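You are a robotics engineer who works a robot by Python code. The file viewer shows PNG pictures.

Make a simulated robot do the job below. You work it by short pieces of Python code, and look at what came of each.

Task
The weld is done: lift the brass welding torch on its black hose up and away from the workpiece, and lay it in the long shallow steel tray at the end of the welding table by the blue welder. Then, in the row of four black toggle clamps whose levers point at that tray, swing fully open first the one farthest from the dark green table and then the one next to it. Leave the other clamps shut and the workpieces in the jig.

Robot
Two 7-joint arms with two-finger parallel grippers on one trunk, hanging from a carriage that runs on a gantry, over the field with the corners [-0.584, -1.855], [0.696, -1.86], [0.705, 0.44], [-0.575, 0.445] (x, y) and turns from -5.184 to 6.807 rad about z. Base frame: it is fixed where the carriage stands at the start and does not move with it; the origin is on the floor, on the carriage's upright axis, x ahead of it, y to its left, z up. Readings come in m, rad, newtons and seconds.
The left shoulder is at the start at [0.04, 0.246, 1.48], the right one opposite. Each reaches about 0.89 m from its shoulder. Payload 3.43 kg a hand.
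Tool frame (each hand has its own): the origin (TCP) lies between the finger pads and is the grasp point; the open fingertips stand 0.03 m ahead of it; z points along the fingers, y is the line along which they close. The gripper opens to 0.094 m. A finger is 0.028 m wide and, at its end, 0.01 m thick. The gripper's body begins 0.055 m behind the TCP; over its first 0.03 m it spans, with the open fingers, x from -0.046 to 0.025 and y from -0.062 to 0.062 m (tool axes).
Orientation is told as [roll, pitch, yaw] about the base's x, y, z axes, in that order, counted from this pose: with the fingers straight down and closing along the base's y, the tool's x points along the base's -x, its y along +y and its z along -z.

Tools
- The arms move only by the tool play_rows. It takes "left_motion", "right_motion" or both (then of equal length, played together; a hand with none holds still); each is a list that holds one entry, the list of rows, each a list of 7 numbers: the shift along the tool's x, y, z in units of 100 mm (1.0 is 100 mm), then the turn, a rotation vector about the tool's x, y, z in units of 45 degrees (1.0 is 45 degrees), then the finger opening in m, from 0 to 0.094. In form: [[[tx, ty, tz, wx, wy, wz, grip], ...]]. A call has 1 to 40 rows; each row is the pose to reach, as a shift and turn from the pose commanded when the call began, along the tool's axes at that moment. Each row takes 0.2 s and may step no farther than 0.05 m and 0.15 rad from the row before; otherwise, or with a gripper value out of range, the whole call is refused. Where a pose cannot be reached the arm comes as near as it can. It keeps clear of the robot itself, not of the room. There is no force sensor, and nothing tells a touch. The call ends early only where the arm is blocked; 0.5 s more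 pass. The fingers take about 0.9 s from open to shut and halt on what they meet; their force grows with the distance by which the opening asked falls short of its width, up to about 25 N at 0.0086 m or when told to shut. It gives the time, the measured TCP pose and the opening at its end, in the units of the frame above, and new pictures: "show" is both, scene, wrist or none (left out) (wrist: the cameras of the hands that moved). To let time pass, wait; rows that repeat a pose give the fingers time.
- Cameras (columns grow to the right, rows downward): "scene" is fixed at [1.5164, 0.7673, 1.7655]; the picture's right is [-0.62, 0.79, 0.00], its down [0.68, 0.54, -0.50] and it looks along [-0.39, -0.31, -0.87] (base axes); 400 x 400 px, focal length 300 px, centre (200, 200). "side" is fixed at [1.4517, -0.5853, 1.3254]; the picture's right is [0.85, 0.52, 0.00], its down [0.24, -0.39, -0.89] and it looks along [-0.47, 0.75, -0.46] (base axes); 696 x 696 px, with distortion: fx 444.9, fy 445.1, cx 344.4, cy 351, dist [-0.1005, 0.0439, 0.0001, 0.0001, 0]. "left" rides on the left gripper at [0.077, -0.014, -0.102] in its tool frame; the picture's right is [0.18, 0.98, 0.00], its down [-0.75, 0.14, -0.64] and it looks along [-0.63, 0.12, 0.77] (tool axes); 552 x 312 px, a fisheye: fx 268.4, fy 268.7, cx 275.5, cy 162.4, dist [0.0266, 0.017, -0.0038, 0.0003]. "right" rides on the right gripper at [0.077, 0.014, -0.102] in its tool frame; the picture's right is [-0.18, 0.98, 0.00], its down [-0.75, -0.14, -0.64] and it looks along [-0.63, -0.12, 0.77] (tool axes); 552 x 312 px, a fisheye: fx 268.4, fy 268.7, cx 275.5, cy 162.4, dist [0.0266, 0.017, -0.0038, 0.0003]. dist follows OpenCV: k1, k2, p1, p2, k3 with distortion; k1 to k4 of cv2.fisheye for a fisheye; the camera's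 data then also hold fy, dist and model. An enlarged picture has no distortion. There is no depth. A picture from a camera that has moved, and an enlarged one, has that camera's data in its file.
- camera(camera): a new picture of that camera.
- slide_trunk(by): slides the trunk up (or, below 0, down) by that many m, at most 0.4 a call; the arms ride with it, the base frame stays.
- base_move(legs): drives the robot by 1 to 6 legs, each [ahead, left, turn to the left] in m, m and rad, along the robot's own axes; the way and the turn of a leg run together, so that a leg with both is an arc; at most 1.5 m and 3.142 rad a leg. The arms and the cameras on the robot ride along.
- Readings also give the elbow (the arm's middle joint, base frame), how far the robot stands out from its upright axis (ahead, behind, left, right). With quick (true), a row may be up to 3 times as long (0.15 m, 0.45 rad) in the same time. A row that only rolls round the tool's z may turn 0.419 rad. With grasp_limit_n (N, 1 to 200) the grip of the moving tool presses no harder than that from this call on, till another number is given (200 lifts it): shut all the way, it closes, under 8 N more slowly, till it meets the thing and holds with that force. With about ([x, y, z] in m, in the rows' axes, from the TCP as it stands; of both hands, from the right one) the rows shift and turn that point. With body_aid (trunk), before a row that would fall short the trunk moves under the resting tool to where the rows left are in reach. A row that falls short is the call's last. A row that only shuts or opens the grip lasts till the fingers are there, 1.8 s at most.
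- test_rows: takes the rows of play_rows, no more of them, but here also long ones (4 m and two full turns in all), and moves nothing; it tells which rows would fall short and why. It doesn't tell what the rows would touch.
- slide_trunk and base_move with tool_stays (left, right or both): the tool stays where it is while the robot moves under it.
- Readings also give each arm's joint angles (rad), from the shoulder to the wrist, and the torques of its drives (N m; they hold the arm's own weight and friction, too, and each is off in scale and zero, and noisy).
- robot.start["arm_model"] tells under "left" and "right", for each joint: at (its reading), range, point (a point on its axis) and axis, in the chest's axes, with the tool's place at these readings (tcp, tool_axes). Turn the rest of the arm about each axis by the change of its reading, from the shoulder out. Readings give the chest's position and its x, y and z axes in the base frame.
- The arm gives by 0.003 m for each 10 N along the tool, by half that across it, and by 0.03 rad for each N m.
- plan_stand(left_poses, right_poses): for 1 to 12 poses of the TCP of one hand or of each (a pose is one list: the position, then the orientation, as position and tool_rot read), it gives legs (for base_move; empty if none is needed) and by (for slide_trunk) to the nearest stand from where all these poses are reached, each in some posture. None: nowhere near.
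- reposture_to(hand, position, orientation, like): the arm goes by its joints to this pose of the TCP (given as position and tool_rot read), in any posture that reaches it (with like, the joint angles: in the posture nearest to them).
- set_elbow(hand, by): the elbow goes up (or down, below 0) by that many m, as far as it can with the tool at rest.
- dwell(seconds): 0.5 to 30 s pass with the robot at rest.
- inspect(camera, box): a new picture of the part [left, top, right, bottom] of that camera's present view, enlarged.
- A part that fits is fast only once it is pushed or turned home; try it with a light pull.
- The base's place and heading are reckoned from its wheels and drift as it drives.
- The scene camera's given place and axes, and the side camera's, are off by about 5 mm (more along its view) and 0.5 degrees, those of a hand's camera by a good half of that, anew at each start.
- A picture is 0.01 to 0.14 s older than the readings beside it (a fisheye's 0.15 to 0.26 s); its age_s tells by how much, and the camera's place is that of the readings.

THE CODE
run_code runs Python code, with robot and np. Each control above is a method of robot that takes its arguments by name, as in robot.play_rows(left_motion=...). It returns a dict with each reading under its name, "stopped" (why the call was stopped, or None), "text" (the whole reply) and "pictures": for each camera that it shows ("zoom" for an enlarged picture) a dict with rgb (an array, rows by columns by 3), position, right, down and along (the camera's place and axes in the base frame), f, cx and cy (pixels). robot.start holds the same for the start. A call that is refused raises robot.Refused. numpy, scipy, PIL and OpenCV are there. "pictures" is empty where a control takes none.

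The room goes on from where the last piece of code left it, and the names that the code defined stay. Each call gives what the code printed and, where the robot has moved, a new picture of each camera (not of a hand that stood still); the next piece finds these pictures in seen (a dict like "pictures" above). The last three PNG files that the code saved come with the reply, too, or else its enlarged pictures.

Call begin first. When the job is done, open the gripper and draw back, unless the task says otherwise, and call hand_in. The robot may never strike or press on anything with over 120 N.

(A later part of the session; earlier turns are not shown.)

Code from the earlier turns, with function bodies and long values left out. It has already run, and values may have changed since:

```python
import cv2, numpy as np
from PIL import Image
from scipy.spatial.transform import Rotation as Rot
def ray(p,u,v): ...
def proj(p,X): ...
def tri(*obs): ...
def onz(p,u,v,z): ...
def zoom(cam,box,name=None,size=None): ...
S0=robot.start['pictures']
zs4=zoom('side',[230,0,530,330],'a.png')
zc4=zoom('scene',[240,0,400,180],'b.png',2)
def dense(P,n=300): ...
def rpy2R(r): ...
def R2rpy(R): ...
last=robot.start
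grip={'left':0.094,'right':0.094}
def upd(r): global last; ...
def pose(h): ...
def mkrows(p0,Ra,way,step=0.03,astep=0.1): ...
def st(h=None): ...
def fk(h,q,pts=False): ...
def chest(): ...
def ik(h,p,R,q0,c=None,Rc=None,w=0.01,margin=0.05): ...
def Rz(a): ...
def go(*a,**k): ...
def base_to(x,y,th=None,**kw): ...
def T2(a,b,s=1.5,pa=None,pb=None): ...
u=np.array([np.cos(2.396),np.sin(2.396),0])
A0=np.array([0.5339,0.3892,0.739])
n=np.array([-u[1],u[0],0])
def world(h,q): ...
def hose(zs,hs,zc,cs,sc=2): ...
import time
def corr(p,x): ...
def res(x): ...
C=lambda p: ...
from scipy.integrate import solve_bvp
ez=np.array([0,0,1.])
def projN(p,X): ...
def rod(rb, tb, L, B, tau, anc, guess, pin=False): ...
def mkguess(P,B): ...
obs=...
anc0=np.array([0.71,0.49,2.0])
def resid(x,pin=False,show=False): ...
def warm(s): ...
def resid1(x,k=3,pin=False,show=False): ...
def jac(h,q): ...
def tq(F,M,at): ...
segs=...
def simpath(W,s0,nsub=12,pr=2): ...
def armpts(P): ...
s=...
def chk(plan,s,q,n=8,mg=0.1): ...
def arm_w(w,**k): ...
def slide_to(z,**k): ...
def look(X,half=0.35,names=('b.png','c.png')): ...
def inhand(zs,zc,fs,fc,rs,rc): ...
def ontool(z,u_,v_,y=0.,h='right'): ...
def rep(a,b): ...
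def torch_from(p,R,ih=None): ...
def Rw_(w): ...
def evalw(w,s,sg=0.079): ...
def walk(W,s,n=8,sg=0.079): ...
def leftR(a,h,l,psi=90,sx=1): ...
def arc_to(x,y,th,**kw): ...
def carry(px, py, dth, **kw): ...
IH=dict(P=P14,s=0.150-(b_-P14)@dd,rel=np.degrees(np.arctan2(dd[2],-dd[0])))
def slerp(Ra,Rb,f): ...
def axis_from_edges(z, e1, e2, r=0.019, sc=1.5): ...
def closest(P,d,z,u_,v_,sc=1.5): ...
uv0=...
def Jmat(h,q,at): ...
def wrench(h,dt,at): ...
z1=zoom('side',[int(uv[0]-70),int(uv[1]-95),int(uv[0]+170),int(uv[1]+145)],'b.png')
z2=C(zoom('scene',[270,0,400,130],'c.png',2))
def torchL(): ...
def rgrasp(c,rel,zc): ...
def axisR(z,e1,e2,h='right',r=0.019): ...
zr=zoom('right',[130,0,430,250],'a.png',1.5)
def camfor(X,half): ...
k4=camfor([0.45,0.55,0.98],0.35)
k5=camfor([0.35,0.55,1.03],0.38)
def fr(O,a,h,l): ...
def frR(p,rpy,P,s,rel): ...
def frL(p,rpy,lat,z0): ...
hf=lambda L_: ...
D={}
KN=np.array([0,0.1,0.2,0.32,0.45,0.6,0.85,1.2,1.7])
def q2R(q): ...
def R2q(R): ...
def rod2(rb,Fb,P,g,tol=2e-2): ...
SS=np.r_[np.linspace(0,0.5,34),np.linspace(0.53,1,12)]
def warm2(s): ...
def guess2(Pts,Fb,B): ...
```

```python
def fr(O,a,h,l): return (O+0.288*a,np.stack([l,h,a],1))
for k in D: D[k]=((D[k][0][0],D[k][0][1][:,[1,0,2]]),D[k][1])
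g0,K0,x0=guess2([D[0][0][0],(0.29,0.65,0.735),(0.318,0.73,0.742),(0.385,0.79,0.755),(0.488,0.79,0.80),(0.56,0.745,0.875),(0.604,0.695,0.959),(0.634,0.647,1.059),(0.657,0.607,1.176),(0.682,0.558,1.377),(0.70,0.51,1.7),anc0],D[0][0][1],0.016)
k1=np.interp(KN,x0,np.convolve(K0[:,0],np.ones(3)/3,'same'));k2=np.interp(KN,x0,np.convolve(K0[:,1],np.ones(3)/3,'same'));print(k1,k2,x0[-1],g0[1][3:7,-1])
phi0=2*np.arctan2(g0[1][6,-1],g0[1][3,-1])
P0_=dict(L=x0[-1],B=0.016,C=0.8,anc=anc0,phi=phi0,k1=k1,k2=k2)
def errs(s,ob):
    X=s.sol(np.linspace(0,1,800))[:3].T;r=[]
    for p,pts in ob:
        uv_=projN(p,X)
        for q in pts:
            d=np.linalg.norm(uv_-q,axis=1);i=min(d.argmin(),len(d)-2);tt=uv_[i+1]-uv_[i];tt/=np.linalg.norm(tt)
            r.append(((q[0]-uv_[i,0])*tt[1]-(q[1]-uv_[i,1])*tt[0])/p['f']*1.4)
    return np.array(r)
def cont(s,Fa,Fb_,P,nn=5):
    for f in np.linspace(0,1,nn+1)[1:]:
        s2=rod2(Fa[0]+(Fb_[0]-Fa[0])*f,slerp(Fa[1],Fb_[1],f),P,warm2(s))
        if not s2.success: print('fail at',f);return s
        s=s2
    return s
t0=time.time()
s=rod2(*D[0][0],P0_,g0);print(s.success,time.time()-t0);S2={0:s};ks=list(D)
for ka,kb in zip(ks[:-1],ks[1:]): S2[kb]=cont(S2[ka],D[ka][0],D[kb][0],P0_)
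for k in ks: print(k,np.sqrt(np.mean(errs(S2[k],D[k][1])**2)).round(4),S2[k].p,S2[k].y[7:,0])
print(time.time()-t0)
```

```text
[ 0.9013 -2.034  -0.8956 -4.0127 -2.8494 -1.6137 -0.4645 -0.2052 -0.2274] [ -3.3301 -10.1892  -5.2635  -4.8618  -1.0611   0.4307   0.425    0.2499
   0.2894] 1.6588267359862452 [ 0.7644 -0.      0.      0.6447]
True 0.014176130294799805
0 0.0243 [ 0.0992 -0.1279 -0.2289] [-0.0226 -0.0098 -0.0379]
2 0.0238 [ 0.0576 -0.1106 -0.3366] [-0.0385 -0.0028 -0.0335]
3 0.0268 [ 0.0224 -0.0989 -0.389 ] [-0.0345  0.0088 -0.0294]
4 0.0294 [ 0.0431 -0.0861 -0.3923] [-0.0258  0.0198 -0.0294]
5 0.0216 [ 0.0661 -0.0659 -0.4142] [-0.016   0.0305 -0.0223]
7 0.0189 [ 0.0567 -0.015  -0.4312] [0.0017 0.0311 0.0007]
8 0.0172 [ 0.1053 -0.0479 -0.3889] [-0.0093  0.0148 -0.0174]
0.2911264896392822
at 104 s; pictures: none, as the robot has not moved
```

```python
def unpack(x): return dict(L=x[0],B=np.exp(x[1]),C=np.exp(x[2]),anc=x[3:6],phi=x[6],k1=x[7:16],k2=x[16:25])
def fit(xi,S,kprior,wk=0.0015,its=15):
    S=dict(S);x=np.array(xi,float);lam=1e-3
    def R_(x,S,keep=None):
        P=unpack(x);r=[]
        for k in ks:
            s=rod2(*D[k][0],P,warm2(S[k]))
            if not s.success: return None
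            if keep is not None: keep[k]=s
            r+=list(errs(s,D[k][1])*(0.4 if k in(0,2) else 1))
        return np.r_[r,(x[3:6]-anc0)*0.15,(x[2]+0.2)*0.01,(x[7:]-kprior)*wk]
    sc=np.r_[0.02,0.3,0.3,0.02,0.02,0.02,0.5,np.ones(18)*1.5]
    r=R_(x,S,S)
    for it in range(its):
        J=[]
        for i in range(len(x)):
            rr=R_(x+np.eye(len(x))[i]*sc[i]*0.03,S);J.append((rr-r)/0.03 if rr is not None else 0*r)
        J=np.array(J).T
        for t in range(8):
            dx=-np.linalg.solve(J.T@J+lam*np.eye(len(x)),J.T@r);K_={};r2=R_(x+dx*sc,S,K_)
            if r2 is not None and r2@r2<r@r: x=x+dx*sc;r=r2;S=K_;lam/=4;break
            lam*=4
        else: break
    return x,S,r
t0=time.time()
xi=np.r_[P0_['L'],np.log(0.016),-0.2,anc0,phi0,k1,k2]
xF,SF,rF=fit(xi,S2,np.r_[k1,k2],wk=0.001,its=10);PF=unpack(xF);print(PF,time.time()-t0)
def mom(s,F,sg):
    a=F[1][:,2];M=np.cross((0.288-sg)*a,s.p)+s.y[7:,0];return F[1].T@M
for k in ks: print(k,np.sqrt(np.mean(errs(SF[k],D[k][1])**2)).round(4),SF[k].p.round(2),'M(l,h,a)@0.08',mom(SF[k],D[k][0],0.08),'@0.129',mom(SF[k],D[k][0],0.129))
```

```text
{'L': np.float64(1.700227788826882), 'B': np.float64(0.05410290235630172), 'C': np.float64(1.1708939508676997), 'anc': array([0.7333, 0.478 , 1.9921]), 'phi': np.float64(2.8335920927159868), 'k1': array([ 2.3713,  4.8256, -0.1941, -2.2038, -5.5037, -3.8708, -2.0467,
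        0.4759,  1.863 ]), 'k2': array([-6.4496, -7.1859, -8.5623, -7.8635, -2.1659,  0.5003,  2.3602,
        1.5729,  0.626 ])} 17.99094557762146
0 0.0074 [ 0.35 -0.31  0.38] M(l,h,a)@0.08 [-0.143  -0.0166 -0.1283] @0.129 [-0.1245 -0.0161 -0.1283]
2 0.005 [ 0.21 -0.21 -0.13] M(l,h,a)@0.08 [-0.0177  0.0062 -0.0365] @0.129 [-0.028   0.0054 -0.0365]
3 0.003 [ 0.14 -0.16 -0.38] M(l,h,a)@0.08 [-0.0081  0.0483  0.0046] @0.129 [-0.0289  0.0472  0.0046]
4 0.006 [ 0.15 -0.16 -0.42] M(l,h,a)@0.08 [-0.0305  0.0524  0.0155] @0.129 [-0.0509  0.0547  0.0155]
5 0.0025 [ 0.16 -0.15 -0.44] M(l,h,a)@0.08 [-0.0466  0.0591  0.0234] @0.129 [-0.0646  0.0657  0.0234]
7 0.004 [ 0.18 -0.08 -0.31] M(l,h,a)@0.08 [-0.0816  0.0641 -0.0276] @0.129 [-0.0875  0.0756 -0.0276]
8 0.0065 [ 0.25 -0.13 -0.32] M(l,h,a)@0.08 [-0.0704  0.0047 -0.0154] @0.129 [-0.0822  0.0191 -0.0154]
at 104 s; pictures: none, as the robot has not moved
```

```python
RT={3:(rpy2R((0,-0.005,2.39)),(0.4692,0.4486,1.0269),-0.10),4:(rpy2R((0.001,0.111,2.13)),(0.3386,0.4712,1.0847),0.05),5:(rpy2R((0.004,0.153,1.744)),(0.2006,0.5016,1.14),-0.05),2:(rpy2R((0,-0.005,2.398)),(0.47,0.449,0.8986),-0.06)}
def load(s,F,ex,at):
    w,mg,sc_=ex[:3];l_,h_,a_=F[1].T;com=F[0]+(sc_-0.288)*a_+0.004*l_
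    return w*s.p-mg*ez,w*(np.cross(F[0]-at,s.p)+s.y[7:,0])+np.cross(com-at,-mg*ez)
def pt(F,sg): return F[0]+(sg-0.288)*F[1][:,2]
def fit2(xi,S,kprior,wk=0.001,its=15,alpha=None):
    S=dict(S);x=np.array(xi,float);lam=1e-3
    def R_(x,S,keep=None):
        P=unpack(x);r=[];ex=x[25:];U=0.005
        for k in ks:
            F=D[k][0];s=rod2(*F,P,warm2(S[k]))
            if not s.success: return None
            if keep is not None: keep[k]=s
            r+=list(errs(s,D[k][1])*(0.4 if k in(0,2) else 1))
            if k in RT: r.append(U*(-load(s,F,ex,np.array(RT[k][1]))[1]@(-RT[k][0][:,2])*(-1)*(-1)-(RT[k][2]+0.01))/0.15*0)
            if k in(2,3,4,5): r.append(U*(load(s,F,ex,pt(F,0.08))[1]@F[1][:,0]-ex[3]*{2:1.1,3:1,4:0.9,5:0.8}[k])/0.06)
            if k in(7,8):
                Ff,M=load(s,F,ex,pt(F,0.129));r+=[U*(M@F[1][:,0]+0.16)/0.06,U*(Ff[2]+13.5)/1.0,U*(M@F[1][:,1]-ex[3]*(1.3 if k==7 else 1.0))/0.12]
        return np.r_[r,(x[3:6]-anc0)*0.15,(x[2]+0.2)*0.01,(x[7:25]-kprior)*wk,U*(ex[2]-0.07)/0.04,U*(ex[3]-0.35)/0.15]
    sc=np.r_[0.02,0.3,0.3,0.02,0.02,0.02,0.5,np.ones(18)*1.5,1,1,0.02,0.1]
    r=R_(x,S,S)
    for it in range(its):
        J=[]
        for i in range(len(x)):
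            rr=R_(x+np.eye(len(x))[i]*sc[i]*0.03,S);J.append((rr-r)/0.03 if rr is not None else 0*r)
        J=np.array(J).T
        for t in range(8):
            dx=-np.linalg.solve(J.T@J+lam*np.eye(len(x)),J.T@r);K_={};r2=R_(x+dx*sc,S,K_)
            if r2 is not None and r2@r2<r@r: x=x+dx*sc;r=r2;S=K_;lam/=4;break
            lam*=4
        else: break
    return x,S,r
FITS=[]
for x_,S_ in((xF,SF),(xi,S2)):
    xG,SG,rG=fit2(np.r_[x_,4,11,0.09,0.35],S_,np.r_[k1,k2],its=14);PG=unpack(xG);print(PG,xG[25:],rG@rG);FITS.append((xG,SG))
    for k in ks: print(k,np.sqrt(np.mean(errs(SG[k],D[k][1])**2)).round(4),'M(l,h,a)@0.08',D[k][0][1].T@load(SG[k],D[k][0],xG[25:],pt(D[k][0],0.08))[1],'@0.129',D[k][0][1].T@load(SG[k],D[k][0],xG[25:],pt(D[k][0],0.129))[1])
```

```text
{'L': np.float64(1.7138394125111274), 'B': np.float64(0.05160166095036137), 'C': np.float64(0.9402407185327336), 'anc': array([0.7324, 0.4754, 2.005 ]), 'phi': np.float64(3.367385813374434), 'k1': array([ 1.652 ,  3.1405, -0.2038, -1.3406, -4.1495, -3.666 , -2.4249,
       -0.6549,  0.1018]), 'k2': array([-7.0144, -7.5254, -8.9016, -8.4755, -3.8757, -1.4564,  0.7879,
        0.5367,  0.2487])} [ 3.7722 12.0958  0.0964  0.2743] 0.0026473696552014865
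0 0.007 M(l,h,a)@0.08 [-0.0945  0.0282 -0.3433] @0.129 [-0.633   0.0212 -0.3433]
2 0.005 M(l,h,a)@0.08 [ 0.303   0.1127 -0.0613] @0.129 [-0.3019  0.1016 -0.0613]
3 0.0025 M(l,h,a)@0.08 [0.3165 0.278  0.0532] @0.129 [-0.1794  0.266   0.0532]
4 0.0058 M(l,h,a)@0.08 [0.2406 0.2786 0.074 ] @0.129 [-0.1701  0.2827  0.074 ]
5 0.0022 M(l,h,a)@0.08 [0.1953 0.2795 0.0905] @0.129 [-0.1709  0.3055  0.0905]
7 0.0048 M(l,h,a)@0.08 [ 0.0913  0.2058 -0.049 ] @0.129 [-0.1864  0.3322 -0.049 ]
8 0.0069 M(l,h,a)@0.08 [ 0.108   0.0258 -0.0188] @0.129 [-0.1923  0.1864 -0.0188]
{'L': np.float64(1.7079579425954814), 'B': np.float64(0.0524208943018578), 'C': np.float64(0.9179653364764248), 'anc': array([0.7275, 0.4785, 1.9997]), 'phi': np.float64(3.2496513188377354), 'k1': array([ 1.5784,  2.9987, -0.4477, -1.5669, -4.1008, -3.6106, -2.3913,
       -0.672 ,  0.0014]), 'k2': array([-6.6511, -7.8044, -8.6109, -8.4542, -3.8338, -1.4402,  0.6352,
        0.4838,  0.0383])} [ 4.248  11.9003  0.0957  0.2889] 0.0026610843810465166
0 0.0071 M(l,h,a)@0.08 [-0.1329  0.0151 -0.3546] @0.129 [-0.6575  0.0077 -0.3546]
2 0.0051 M(l,h,a)@0.08 [ 0.311   0.1142 -0.0412] @0.129 [-0.2902  0.102  -0.0412]
3 0.0025 M(l,h,a)@0.08 [0.3346 0.3062 0.0853] @0.129 [-0.164   0.2929  0.0853]
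4 0.0059 M(l,h,a)@0.08 [0.2574 0.3097 0.1083] @0.129 [-0.1577  0.3147  0.1083]
5 0.0023 M(l,h,a)@0.08 [0.2128 0.3144 0.1256] @0.129 [-0.158   0.3439  0.1256]
7 0.0046 M(l,h,a)@0.08 [ 0.1005  0.2385 -0.0325] @0.129 [-0.1777  0.3697 -0.0325]
8 0.007 M(l,h,a)@0.08 [0.1147 0.034  0.0023] @0.129 [-0.188   0.2002  0.0023]
at 104 s; pictures: none, as the robot has not moved
```

```python
xG,SG=FITS[0];PG=unpack(xG);EX=xG[25:]
def Fw(w):
    # w: point at along 0.088 (x,y,z), tilt, yaw, roll about the axis (deg)
    R=Rz(np.radians(w[4]))@Rot.from_euler('y',np.radians(w[3])).as_matrix()@Rot.from_euler('x',np.radians(w[5] if len(w)>5 else 0)).as_matrix()
    a_,l_,h_=R.T;return (np.array(w[:3])+0.2*a_,np.stack([l_,h_,a_],1))
def wF(F):
    l_,h_,a_=F[1].T;e=Rot.from_matrix(np.stack([a_,l_,h_],1)).as_euler('ZYX',degrees=True);return np.r_[F[0]-0.2*a_,e[1],e[0],e[2]]
OB=np.vstack([np.linspace(a_,b_,20) for a_,b_ in segs[:-1]]+[np.linspace((1.02,y,0.71),(1.14,y,0.705),10) for y in(0.165,0.365,0.57,0.77)])
def ev(w,s):
    F=Fw(w);s2=rod2(*F,PG,warm2(s))
    if not s2.success: return None
    X=s2.sol(np.linspace(0,1,200))[:3].T;Ff,M=load(s2,F,EX,pt(F,0.08))
    return dict(s=s2,X=X,M=F[1].T@M,Fh=EX[0]*s2.p,low=X[X[:,2].argmin()],cl=np.linalg.norm(X[:,None]-OB[None],axis=2).min())
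def walk(W,s,n=10,pr=1):
    for a_,b_ in zip(W[:-1],W[1:]):
        cl=9
        for i in range(1,n+1):
            w=np.array(a_)+(np.array(b_)-np.array(a_))*i/n;e=ev(w,s)
            if e is None: print('fail',w);return
            s=e['s'];cl=min(cl,e['cl'])
            if i%(n//pr)==0: print(w.round(2),'M(up,lat,roll)',e['M'].round(2),'Fh',e['Fh'].round(1),'low',e['low'].round(2),'cl %.3f'%cl,'mid',e['X'][100].round(2));cl=9
    return e
w8=wF(D[8][0]);print(w8)
eA=walk([w8,(0.1,0.4,1.25,55,105,10),(0.2,0.05,1.27,50,105,0),(0.6,-0.2,1.27,45,110,0),(1.05,-0.15,1.25,45,120,0),(1.33,0.1,1.2,40,125,0),(1.39,0.35,1.12,35,115,0),(1.39,0.46,0.95,18,105,0),(1.39,0.48,0.745,0,98,0)],SG[8],pr=2)
print(eA['X'][::12].round(2).tolist())
eB=walk([w8,(0.1,0.4,1.25,55,110,10),(0.2,0.05,1.27,50,135,0),(0.6,-0.2,1.27,45,170,0),(1.05,-0.15,1.25,45,205,0),(1.33,0.1,1.2,40,235,0),(1.39,0.3,1.12,35,255,0),(1.39,0.38,0.95,18,265,0),(1.37,0.40,0.745,0,275,0)],SG[8])
print(eB['X'][::12].round(2).tolist())
```

```text
[  0.1678   0.4593   1.1471  62.751  113.9573  23.2912]
[  0.13   0.43   1.2   58.88 109.48  16.65] M(up,lat,roll) [0.2  0.16 0.09] Fh [ 0.7 -0.5 -1.8] low [0.28 0.6  0.81] cl 0.081 mid [0.62 0.52 1.16]
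[  0.1    0.4    1.25  55.   105.    10.  ] M(up,lat,roll) [0.29 0.29 0.2 ] Fh [ 0.6 -0.5 -2.3] low [0.27 0.58 0.86] cl 0.119 mid [0.62 0.51 1.16]
[  0.15   0.22   1.26  52.5  105.     5.  ] M(up,lat,roll) [0.35 0.45 0.27] Fh [ 0.4 -0.3 -2.5] low [0.32 0.44 0.86] cl 0.122 mid [0.66 0.45 1.16]
[  0.2    0.05   1.27  50.   105.     0.  ] M(up,lat,roll) [0.39 0.56 0.31] Fh [ 0.4 -0.1 -2.6] low [0.37 0.29 0.88] cl 0.119 mid [0.69 0.39 1.16]
[  0.4   -0.08   1.27  47.5  107.5    0.  ] M(up,lat,roll) [0.5  0.69 0.35] Fh [ 0.1 -0.  -2.7] low [0.55 0.19 0.88] cl 0.089 mid [0.8  0.38 1.17]
[  0.6   -0.2    1.27  45.   110.     0.  ] M(up,lat,roll) [0.57 0.76 0.32] Fh [-0.1  0.2 -2.6] low [0.71 0.09 0.89] cl 0.092 mid [0.89 0.36 1.19]
[  0.82  -0.18   1.26  45.   115.     0.  ] M(up,lat,roll) [0.64 0.84 0.28] Fh [-0.4  0.1 -2.5] low [0.9  0.12 0.89] cl 0.094 mid [0.97 0.42 1.2 ]
[  1.05  -0.15   1.25  45.   120.     0.  ] M(up,lat,roll) [0.63 0.92 0.17] Fh [-0.7  0.2 -2.3] low [1.08 0.15 0.89] cl 0.099 mid [1.03 0.46 1.23]
[  1.19  -0.02   1.23  42.5  122.5    0.  ] M(up,lat,roll) [0.72 0.99 0.13] Fh [-0.9 -0.1 -2.3] low [1.19 0.28 0.89] cl 0.143 mid [1.07 0.54 1.25]
[  1.33   0.1    1.2   40.   125.     0.  ] M(up,lat,roll) [0.74 1.08 0.01] Fh [-1.3 -0.3 -2.1] low [1.29 0.4  0.89] cl 0.205 mid [1.11 0.61 1.28]
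[  1.36   0.22   1.16  37.5  120.     0.  ] M(up,lat,roll) [ 0.78  1.12 -0.11] Fh [-1.6 -0.5 -1.8] low [1.33 0.53 0.89] cl 0.237 mid [1.14 0.65 1.31]
[  1.39   0.35   1.12  35.   115.     0.  ] M(up,lat,roll) [ 0.71  1.14 -0.28] Fh [-2.2 -0.8 -1.4] low [1.37 0.66 0.89] cl 0.260 mid [1.17 0.67 1.33]
[  1.39   0.4    1.04  26.5  110.     0.  ] M(up,lat,roll) [ 0.55  1.15 -0.45] Fh [-2.9 -1.  -0.7] low [1.38 0.72 0.86] cl 0.276 mid [1.18 0.65 1.33]
[  1.39   0.46   0.95  18.   105.     0.  ] M(up,lat,roll) [ 0.25  1.24 -0.71] Fh [-3.7 -1.4  0.5] low [1.38 0.78 0.84] cl 0.257 mid [1.18 0.64 1.33]
[  1.39   0.47   0.85   9.   101.5    0.  ] M(up,lat,roll) [-0.2   1.47 -1.03] Fh [-4.6 -1.7  2. ] low [1.37 0.77 0.8 ] cl 0.236 mid [1.17 0.64 1.31]
[ 1.39  0.48  0.74  0.   98.    0.  ] M(up,lat,roll) [-0.81  1.83 -1.35] Fh [-5.5 -2.2  3.7] low [1.36 0.7  0.74] cl 0.228 mid [1.16 0.64 1.3 ]
[[1.36, 0.68, 0.74], [1.37, 0.78, 0.75], [1.43, 0.84, 0.8], [1.46, 0.84, 0.9], [1.43, 0.8, 0.99], [1.38, 0.75, 1.07], [1.32, 0.71, 1.14], [1.25, 0.68, 1.21], [1.18, 0.65, 1.28], [1.11, 0.62, 1.35], [1.04, 0.6, 1.43], [0.98, 0.58, 1.5], [0.92, 0.56, 1.59], [0.86, 0.54, 1.67], [0.81, 0.51, 1.76], [0.77, 0.49, 1.85], [0.74, 0.48, 1.95]]
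[  0.1    0.4    1.25  55.   110.    10.  ] M(up,lat,roll) [0.28 0.27 0.2 ] Fh [ 0.6 -0.5 -2.3] low [0.26 0.6  0.86] cl 0.082 mid [0.61 0.52 1.17]
[  0.2    0.05   1.27  50.   135.     0.  ] M(up,lat,roll) [0.31 0.38 0.31] Fh [ 0.7 -0.  -2.6] low [0.25 0.34 0.9 ] cl 0.160 mid [0.6  0.42 1.17]
[  0.6   -0.2    1.27  45.   170.     0.  ] M(up,lat,roll) [0.35 0.37 0.34] Fh [ 0.4  0.4 -2.7] low [0.46 0.07 0.91] cl 0.154 mid [0.7  0.33 1.17]
[  1.05  -0.15   1.25  45.   205.     0.  ] M(up,lat,roll) [0.33 0.31 0.33] Fh [-0.1  0.6 -2.6] low [ 0.79 -0.01  0.89] cl 0.142 mid [0.83 0.33 1.18]
[  1.33   0.1    1.2   40.   235.     0.  ] M(up,lat,roll) [0.36 0.18 0.31] Fh [-0.6  0.5 -2.4] low [1.02 0.07 0.88] cl 0.103 mid [0.92 0.39 1.18]
[  1.39   0.3    1.12  35.   255.     0.  ] M(up,lat,roll) [ 0.36 -0.01  0.25] Fh [-0.9  0.5 -1.9] low [1.12 0.14 0.84] cl 0.100 mid [0.94 0.43 1.19]
[  1.39   0.38   0.95  18.   265.     0.  ] M(up,lat,roll) [ 0.19 -0.45  0.01] Fh [-1.7  0.9 -0.2] low [1.17 0.11 0.8 ] cl 0.099 mid [0.97 0.4  1.19]
[  1.37   0.4    0.74   0.   275.     0.  ] M(up,lat,roll) [-0.8  -1.08 -0.53] Fh [-3.4  2.1  3.8] low [1.3  0.08 0.74] cl 0.086 mid [0.99 0.35 1.2 ]
[[1.39, 0.2, 0.74], [1.35, 0.11, 0.74], [1.26, 0.07, 0.74], [1.16, 0.11, 0.77], [1.11, 0.17, 0.82], [1.08, 0.24, 0.89], [1.05, 0.29, 0.98], [1.03, 0.32, 1.08], [1.0, 0.35, 1.17], [0.96, 0.37, 1.27], [0.93, 0.38, 1.36], [0.89, 0.4, 1.46], [0.85, 0.42, 1.55], [0.82, 0.43, 1.65], [0.78, 0.45, 1.75], [0.76, 0.46, 1.84], [0.74, 0.47, 1.94]]
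at 104 s; pictures: none, as the robot has not moved
```

```python
def TR():
    # torch frame from the right hand: point at along 0.088, rotation columns a,l,h
    p,R=pose('right');r=np.radians(IH['rel']);a_=R@np.array([-np.cos(r),0,np.sin(r)]);l_=R[:,1]
    return p+R@IH['P']+(0.088-IH['s'])*a_,np.stack([a_,l_,np.cross(a_,l_)],1)
IH=dict(P=np.array([0,0,0.006]),s=0.088,rel=33)
def wnow():
    p,R=TR();e=Rot.from_matrix(R).as_euler('ZYX',degrees=True);return np.r_[p,e[1],e[0],e[2]]
def Tw(w): return np.array(w[:3],float),Rot.from_euler('ZYX',[w[4],w[3],w[5]],degrees=True).as_matrix()
def moveT(w,hands=('left','right'),test=False,step=0.012,astep=0.03):
    p0,Ra=TR();p1,Rb=Tw(w);rv=Rot.from_matrix(Rb@Ra.T).as_rotvec()
    N=int(min(40,max(1,np.ceil(max(np.linalg.norm(p1-p0)/step,np.linalg.norm(rv)/astep)))));kw={}
    for h_ in hands:
        p,R=pose(h_);rows=[]
        for i in range(1,N+1):
            f=i/N;f=0.5*f+0.5*(1-np.cos(np.pi*f))/2
            dR=Rot.from_rotvec(rv*f).as_matrix();pi=p0+(p1-p0)*f+dR@(p-p0)
            rows.append([float(v) for v in(*(R.T@(pi-p)/0.1),*(R.T@(rv*f)/(np.pi/4)),0.0)])
        kw[h_+'_motion']=[rows]
    if test: print(robot.test_rows(**kw)['text']);return
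    r=upd(robot.play_rows(**kw))
    for l_ in r['text'].split('\n'):
        if 'short' in l_ or 'reach' in l_ or 'block' in l_: print('!!',l_)
print(wnow())
wt=(0.17,0.45,1.21,50,102,3)
p0,Ra=TR();p1,Rb=Tw(wt)
for h_ in('left','right'):
    p,R=pose(h_);dR=Rb@Ra.T;q,e1,e2=ik(h_,p1+dR@(p-p0),dR@R,last[h_+'_joint angles']);print(h_,q.round(2),e1,e2)
moveT(wt,test=True)
e=walk([w8,wt,(0.17,0.45,1.25,50,102,3)],SG[8],pr=2)
```

```text
[  0.1705   0.459    1.1478  62.2994 117.283   26.4375]
left [ 0.82  0.39 -1.86  1.24  0.64  0.56  0.39] 7.07779110355537e-06 4.601669192732891e-05
right [ 1.69  0.21 -2.14  1.5  -1.2   0.41  2.46] 1.953100660104668e-05 0.00015369799495838475
every row is in reach
[  0.17   0.45   1.18  56.38 107.98  13.15] M(up,lat,roll) [0.25 0.2  0.11] Fh [ 0.6 -0.6 -1.9] low [0.31 0.64 0.8 ] cl 0.078 mid [0.64 0.54 1.16]
[  0.17   0.45   1.21  50.   102.     3.  ] M(up,lat,roll) [0.37 0.41 0.26] Fh [ 0.3 -0.6 -2.5] low [0.35 0.67 0.84] cl 0.099 mid [0.67 0.55 1.16]
[  0.17   0.45   1.23  50.   102.     3.  ] M(up,lat,roll) [0.38 0.44 0.29] Fh [ 0.3 -0.6 -2.6] low [0.35 0.66 0.86] cl 0.117 mid [0.68 0.55 1.16]
[  0.17   0.45   1.25  50.   102.     3.  ] M(up,lat,roll) [0.39 0.48 0.32] Fh [ 0.2 -0.6 -2.7] low [0.36 0.66 0.87] cl 0.124 mid [0.68 0.55 1.16]
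at 104 s; pictures: scene, side
```

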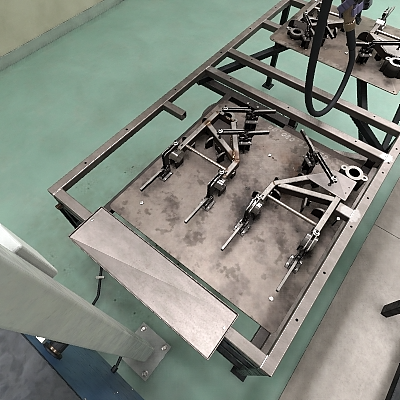

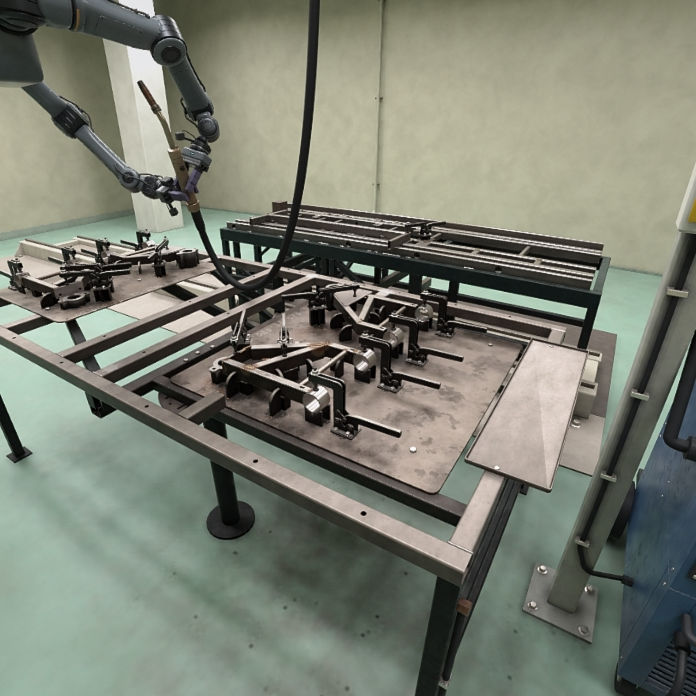

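```python
moveT((0.17,0.45,1.21,52,110,12),step=0.006,astep=0.02)
slide_to(1.622)
upd(robot.dwell(seconds=2));st();print(wnow())
from PIL import ImageDraw
def overlay(z,Xs,name,sc=1):
    im=Image.fromarray(z['rgb']).resize((int(z['rgb'].shape[1]*sc),int(z['rgb'].shape[0]*sc)),Image.LANCZOS);d=ImageDraw.Draw(im)
    for X,col in zip(Xs,['red','cyan','yellow']):
        for x,y in projN(z,np.array(X))*sc: d.ellipse([x-1.5,y-1.5,x+1.5,y+1.5],fill=col)
    im.save(name)
wc=wnow();ec=walk([w8,wc],SG[8])
zs,zc=camfor([0.38,0.5,1.12],0.42);overlay(zs,[ec['X'][::4]],'b.png');overlay(zc,[ec['X'][::4]],'c.png',2)
```

```text
left pos [0.1453 0.4725 1.2142] rpy [ 1.615 -0.918 -1.545] open 0.0393 
  q [0.878, 0.45, -1.895, 1.37, 0.552, 0.44, 0.398] tq [22.68, -3.58, 14.06, 9.31, 5.78, 2.47, 0.07] elb [-0.32, 0.3741, 1.4138]
right pos [0.1698 0.4513 1.2514] rpy [0.145 0.343 1.799] open 0.0439 
  q [1.662, 0.237, -2.112, 1.445, -1.21, 0.494, 2.356] tq [22.77, 0.43, 5.63, -2.29, -0.43, -0.15, 0.08] elb [0.353, 0.3399, 1.6344]
  t 110.1 base [-0.0112, 0.0315, 1.381] chest [-0.0129, 0.0324, 1.6222] stopped None
[  0.1694   0.4492   1.2458  52.147  110.4433  12.812 ]
[  0.17   0.45   1.25  52.15 110.44  12.81] M(up,lat,roll) [0.35 0.3  0.22] Fh [ 0.4 -0.6 -2.5] low [0.32 0.65 0.86] cl 0.079 mid [0.65 0.55 1.16]
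at 110 s; pictures: scene, right, left, side, b.png, c.png
```

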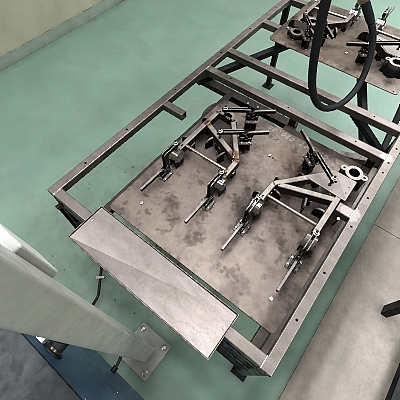

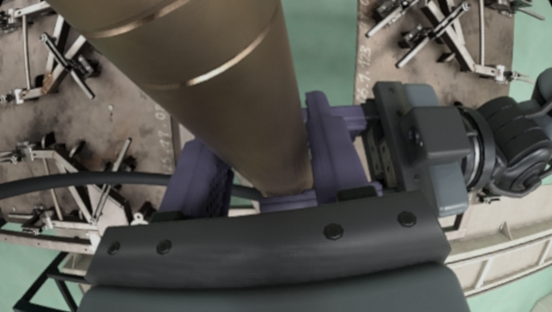

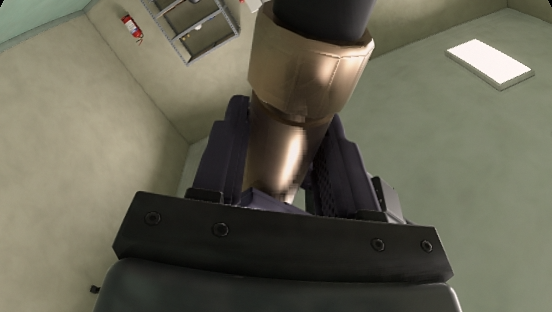

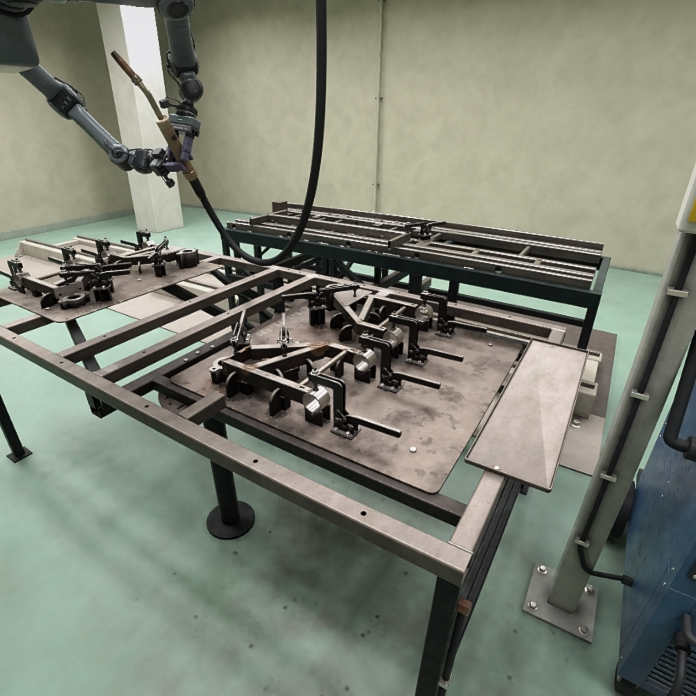

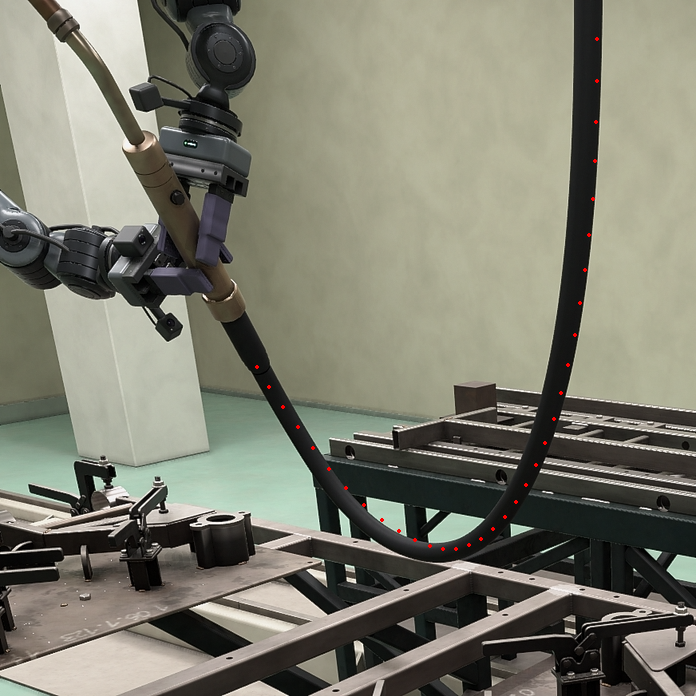

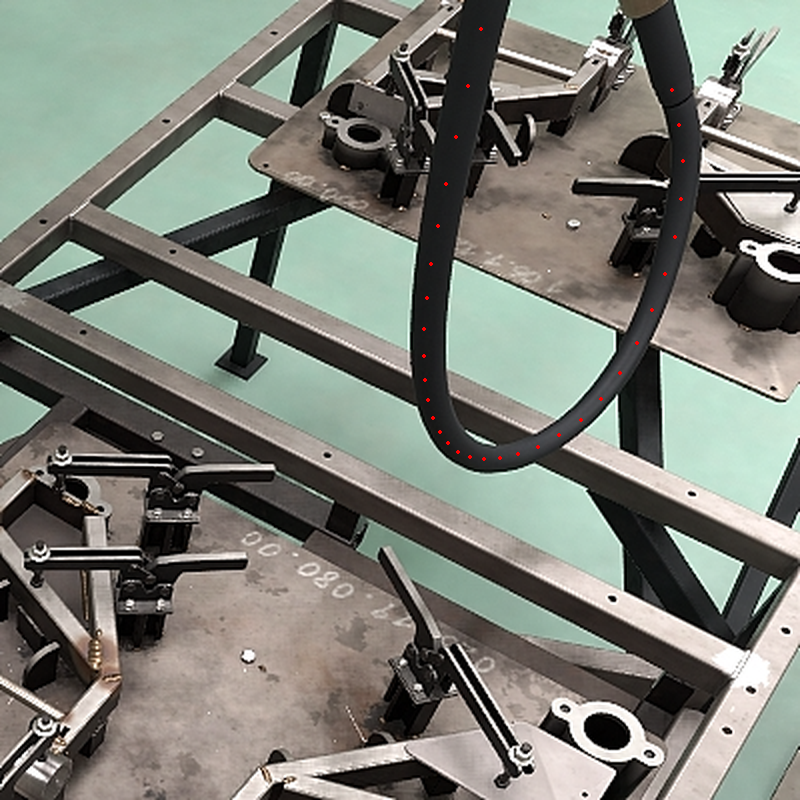

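```python
D[9]=(Fw(wc),[(zs,[(588,0),(581,200),(562,370),(535,460),(500,525),(445,550),(395,540),(345,500),(295,430)]),(zc,hf([(485,0),(447,180),(428,340),(445,435),(487,460),(550,440),(620,375),(672,250),(686,160)]))]);SG[9]=ec['s']
wprev=wc;sprev=ec['s']
def check(half=0.45,X=None,wait=2):
    global wprev,sprev,zs,zc,ec,wc
    if wait: upd(robot.dwell(seconds=wait))
    st();wc=wnow();ec=walk([wprev,wc],sprev);wprev,sprev=wc,ec['s']
    zs,zc=camfor((ec['X'][45]+wc[:3])/2+[0.05,0,0] if X is None else X,half);overlay(zs,[ec['X'][::4]],'b.png');overlay(zc,[ec['X'][::4]],'c.png',2)
carry(0.16,0.25,np.radians(3));upd(robot.dwell(seconds=0.5))
carry(0.22,0.03,np.radians(5))
check()
```

```text
left pos [0.192  0.0475 1.2134] rpy [ 1.62  -0.918 -1.402] open 0.0393 
  q [0.876, 0.45, -1.894, 1.368, 0.553, 0.442, 0.394] tq [21.85, -2.41, 12.8, 7.35, 5.02, 1.6, -0.03] elb [-0.2542, -0.117, 1.4108]
right pos [0.2198 0.0301 1.2505] rpy [0.142 0.337 1.94 ] open 0.0439 
  q [1.662, 0.239, -2.11, 1.449, -1.208, 0.487, 2.358] tq [23.36, -0.2, 7.01, -0.96, -0.51, 1.15, 0.04] elb [0.4174, -0.0501, 1.6344]
  t 116.9 base [0.0947, -0.413, 1.523] chest [0.0996, -0.4126, 1.6209] stopped None
[  0.22   0.03   1.24  51.83 118.32  12.48] M(up,lat,roll) [0.27 0.28 0.16] Fh [ 0.6  0.1 -2.1] low [0.33 0.26 0.86] cl 0.106 mid [0.66 0.38 1.17]
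at 117 s; pictures: scene, right, left, side, b.png, c.png
```

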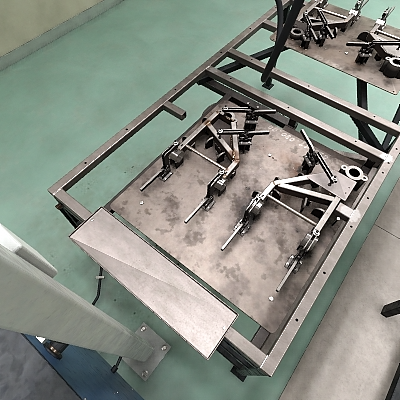

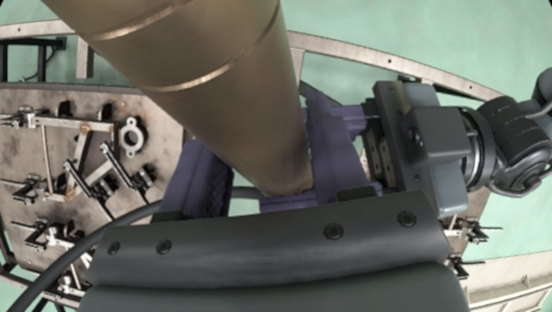

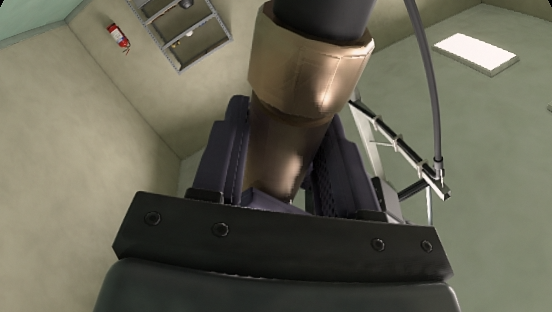

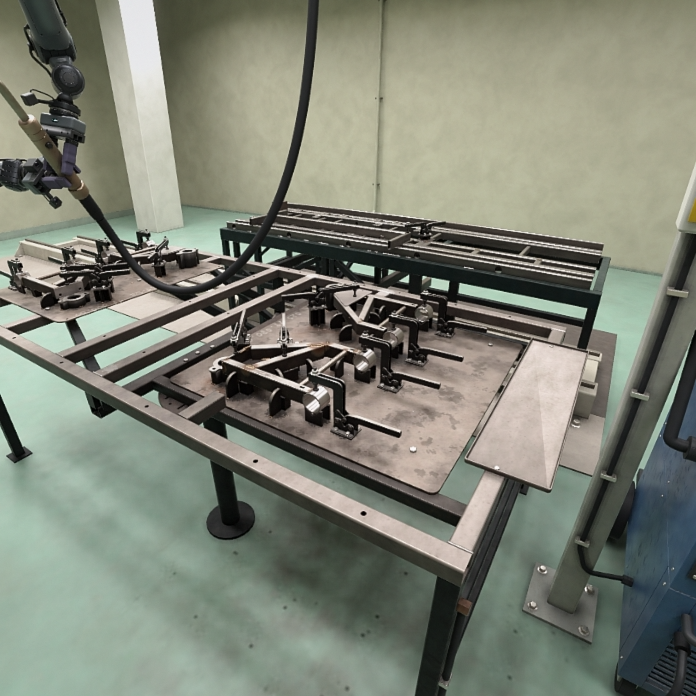

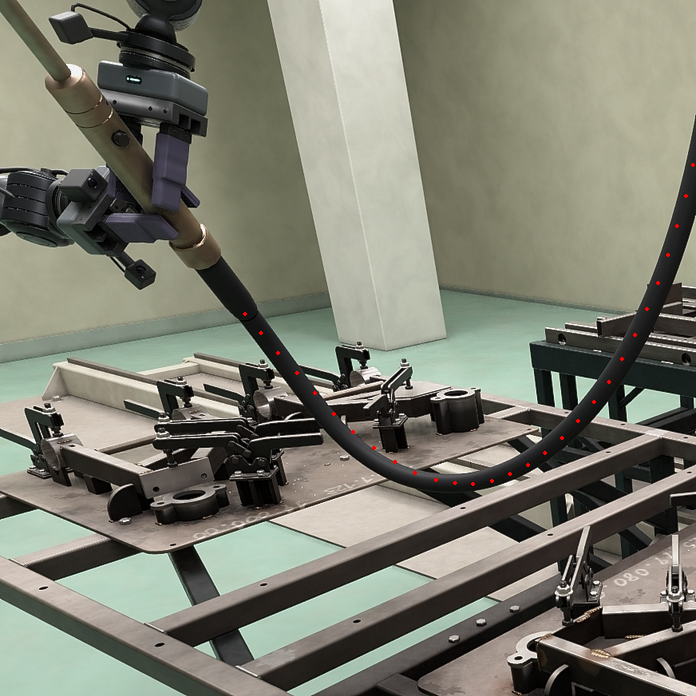

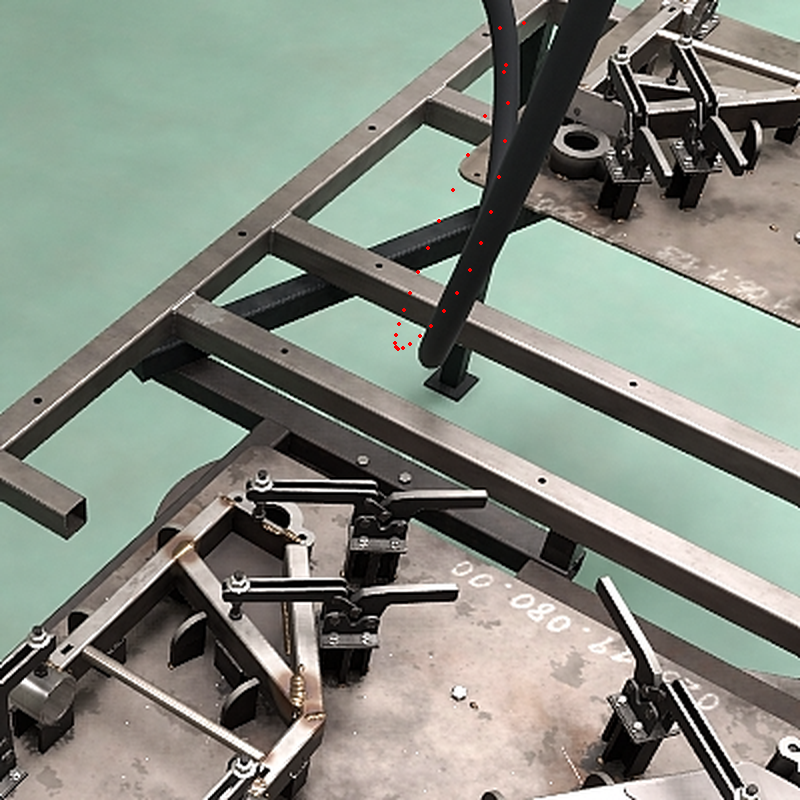

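```python
ims=[]
for i in range(6):
    upd(robot.dwell(seconds=0.5));z=robot.camera(camera='scene')['pictures']['scene'];ims.append(z['rgb'][0:110,240:310])
upd(robot.dwell(seconds=6));z=robot.camera(camera='scene')['pictures']['scene'];ims.append(z['rgb'][0:110,240:310])
Image.fromarray(np.hstack(ims)).resize((70*7*3,330),Image.LANCZOS).save('a.png')
zs,zc=camfor([0.42,0.25,1.1],0.55);overlay(zs,[ec['X'][::4]],'b.png');overlay(zc,[ec['X'][::4]],'c.png',2)
```

```text
at 126 s; pictures: scene, side, a.png, b.png, c.png
```

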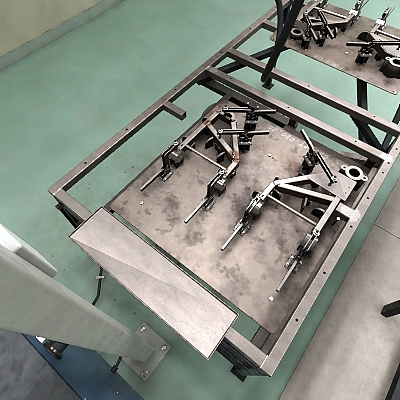

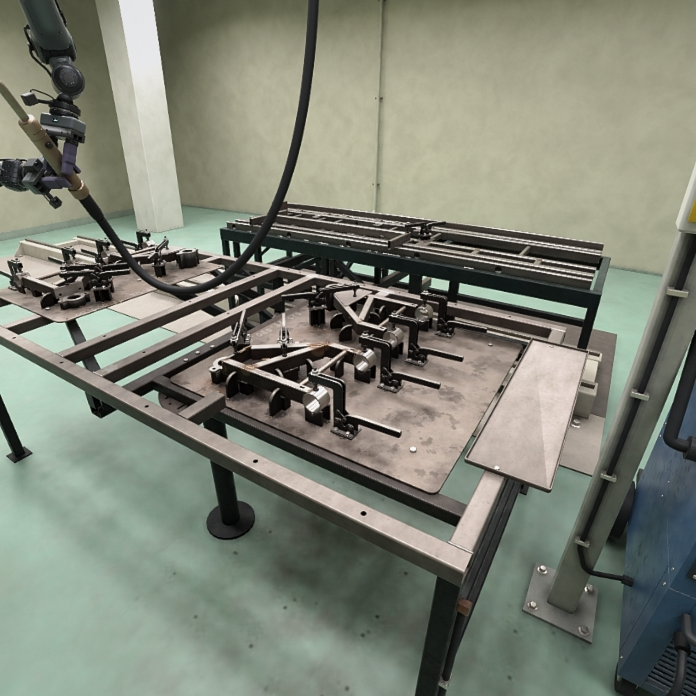

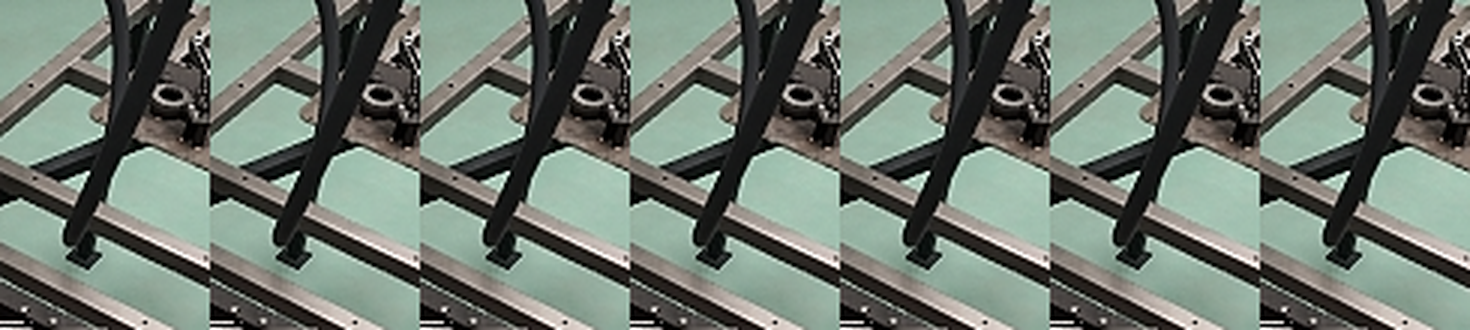

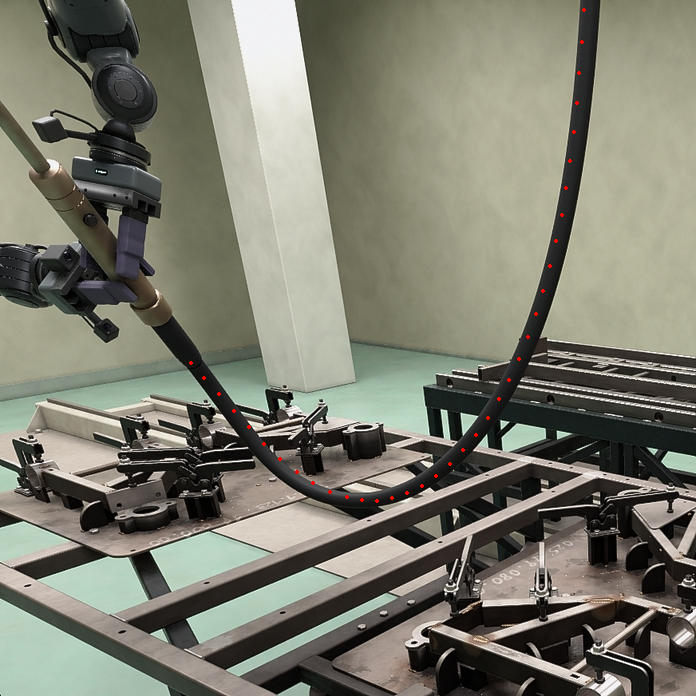

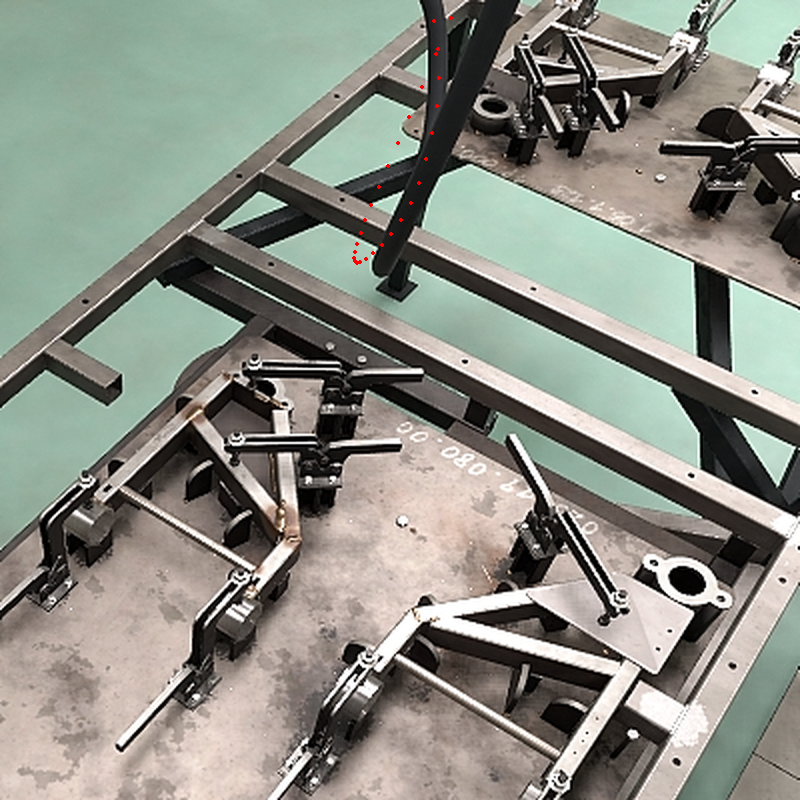

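```python
D[10]=(Fw(wc),[(zs,[(590,0),(578,140),(550,280),(505,390),(445,468),(375,503),(320,494),(265,452),(220,397)]),(zc,hf([(505,0),(455,120),(415,205),(383,268),(436,50)]))]);SG[10]=ec['s']
carry(0.34,-0.17,np.radians(3));upd(robot.dwell(seconds=0.5))
carry(0.55,-0.25,np.radians(3))
check(0.55)
```

```text
left pos [ 0.5214 -0.2358  1.2129] rpy [ 1.62  -0.915 -1.297] open 0.0393 
  q [0.874, 0.452, -1.894, 1.368, 0.555, 0.442, 0.394] tq [22.44, -3.06, 13.12, 7.7, 4.99, 1.89, 0.06] elb [0.0936, -0.4434, 1.4112]
right pos [ 0.5505 -0.2502  1.2504] rpy [0.142 0.339 2.047] open 0.0439 
  q [1.662, 0.236, -2.11, 1.447, -1.208, 0.489, 2.354] tq [23.35, -0.07, 6.98, -1.18, -0.42, 0.96, 0.1] elb [0.7541, -0.3096, 1.6362]
  t 132.8 base [0.4801, -0.7013, 1.628] chest [0.4773, -0.701, 1.6221] stopped None
[  0.55  -0.25   1.24  51.94 124.47  12.5 ] M(up,lat,roll) [0.23 0.42 0.07] Fh [ 0.2  0.7 -1.9] low [0.61 0.01 0.86] cl 0.094 mid [0.8  0.29 1.18]
at 133 s; pictures: scene, right, left, side, b.png, c.png
```

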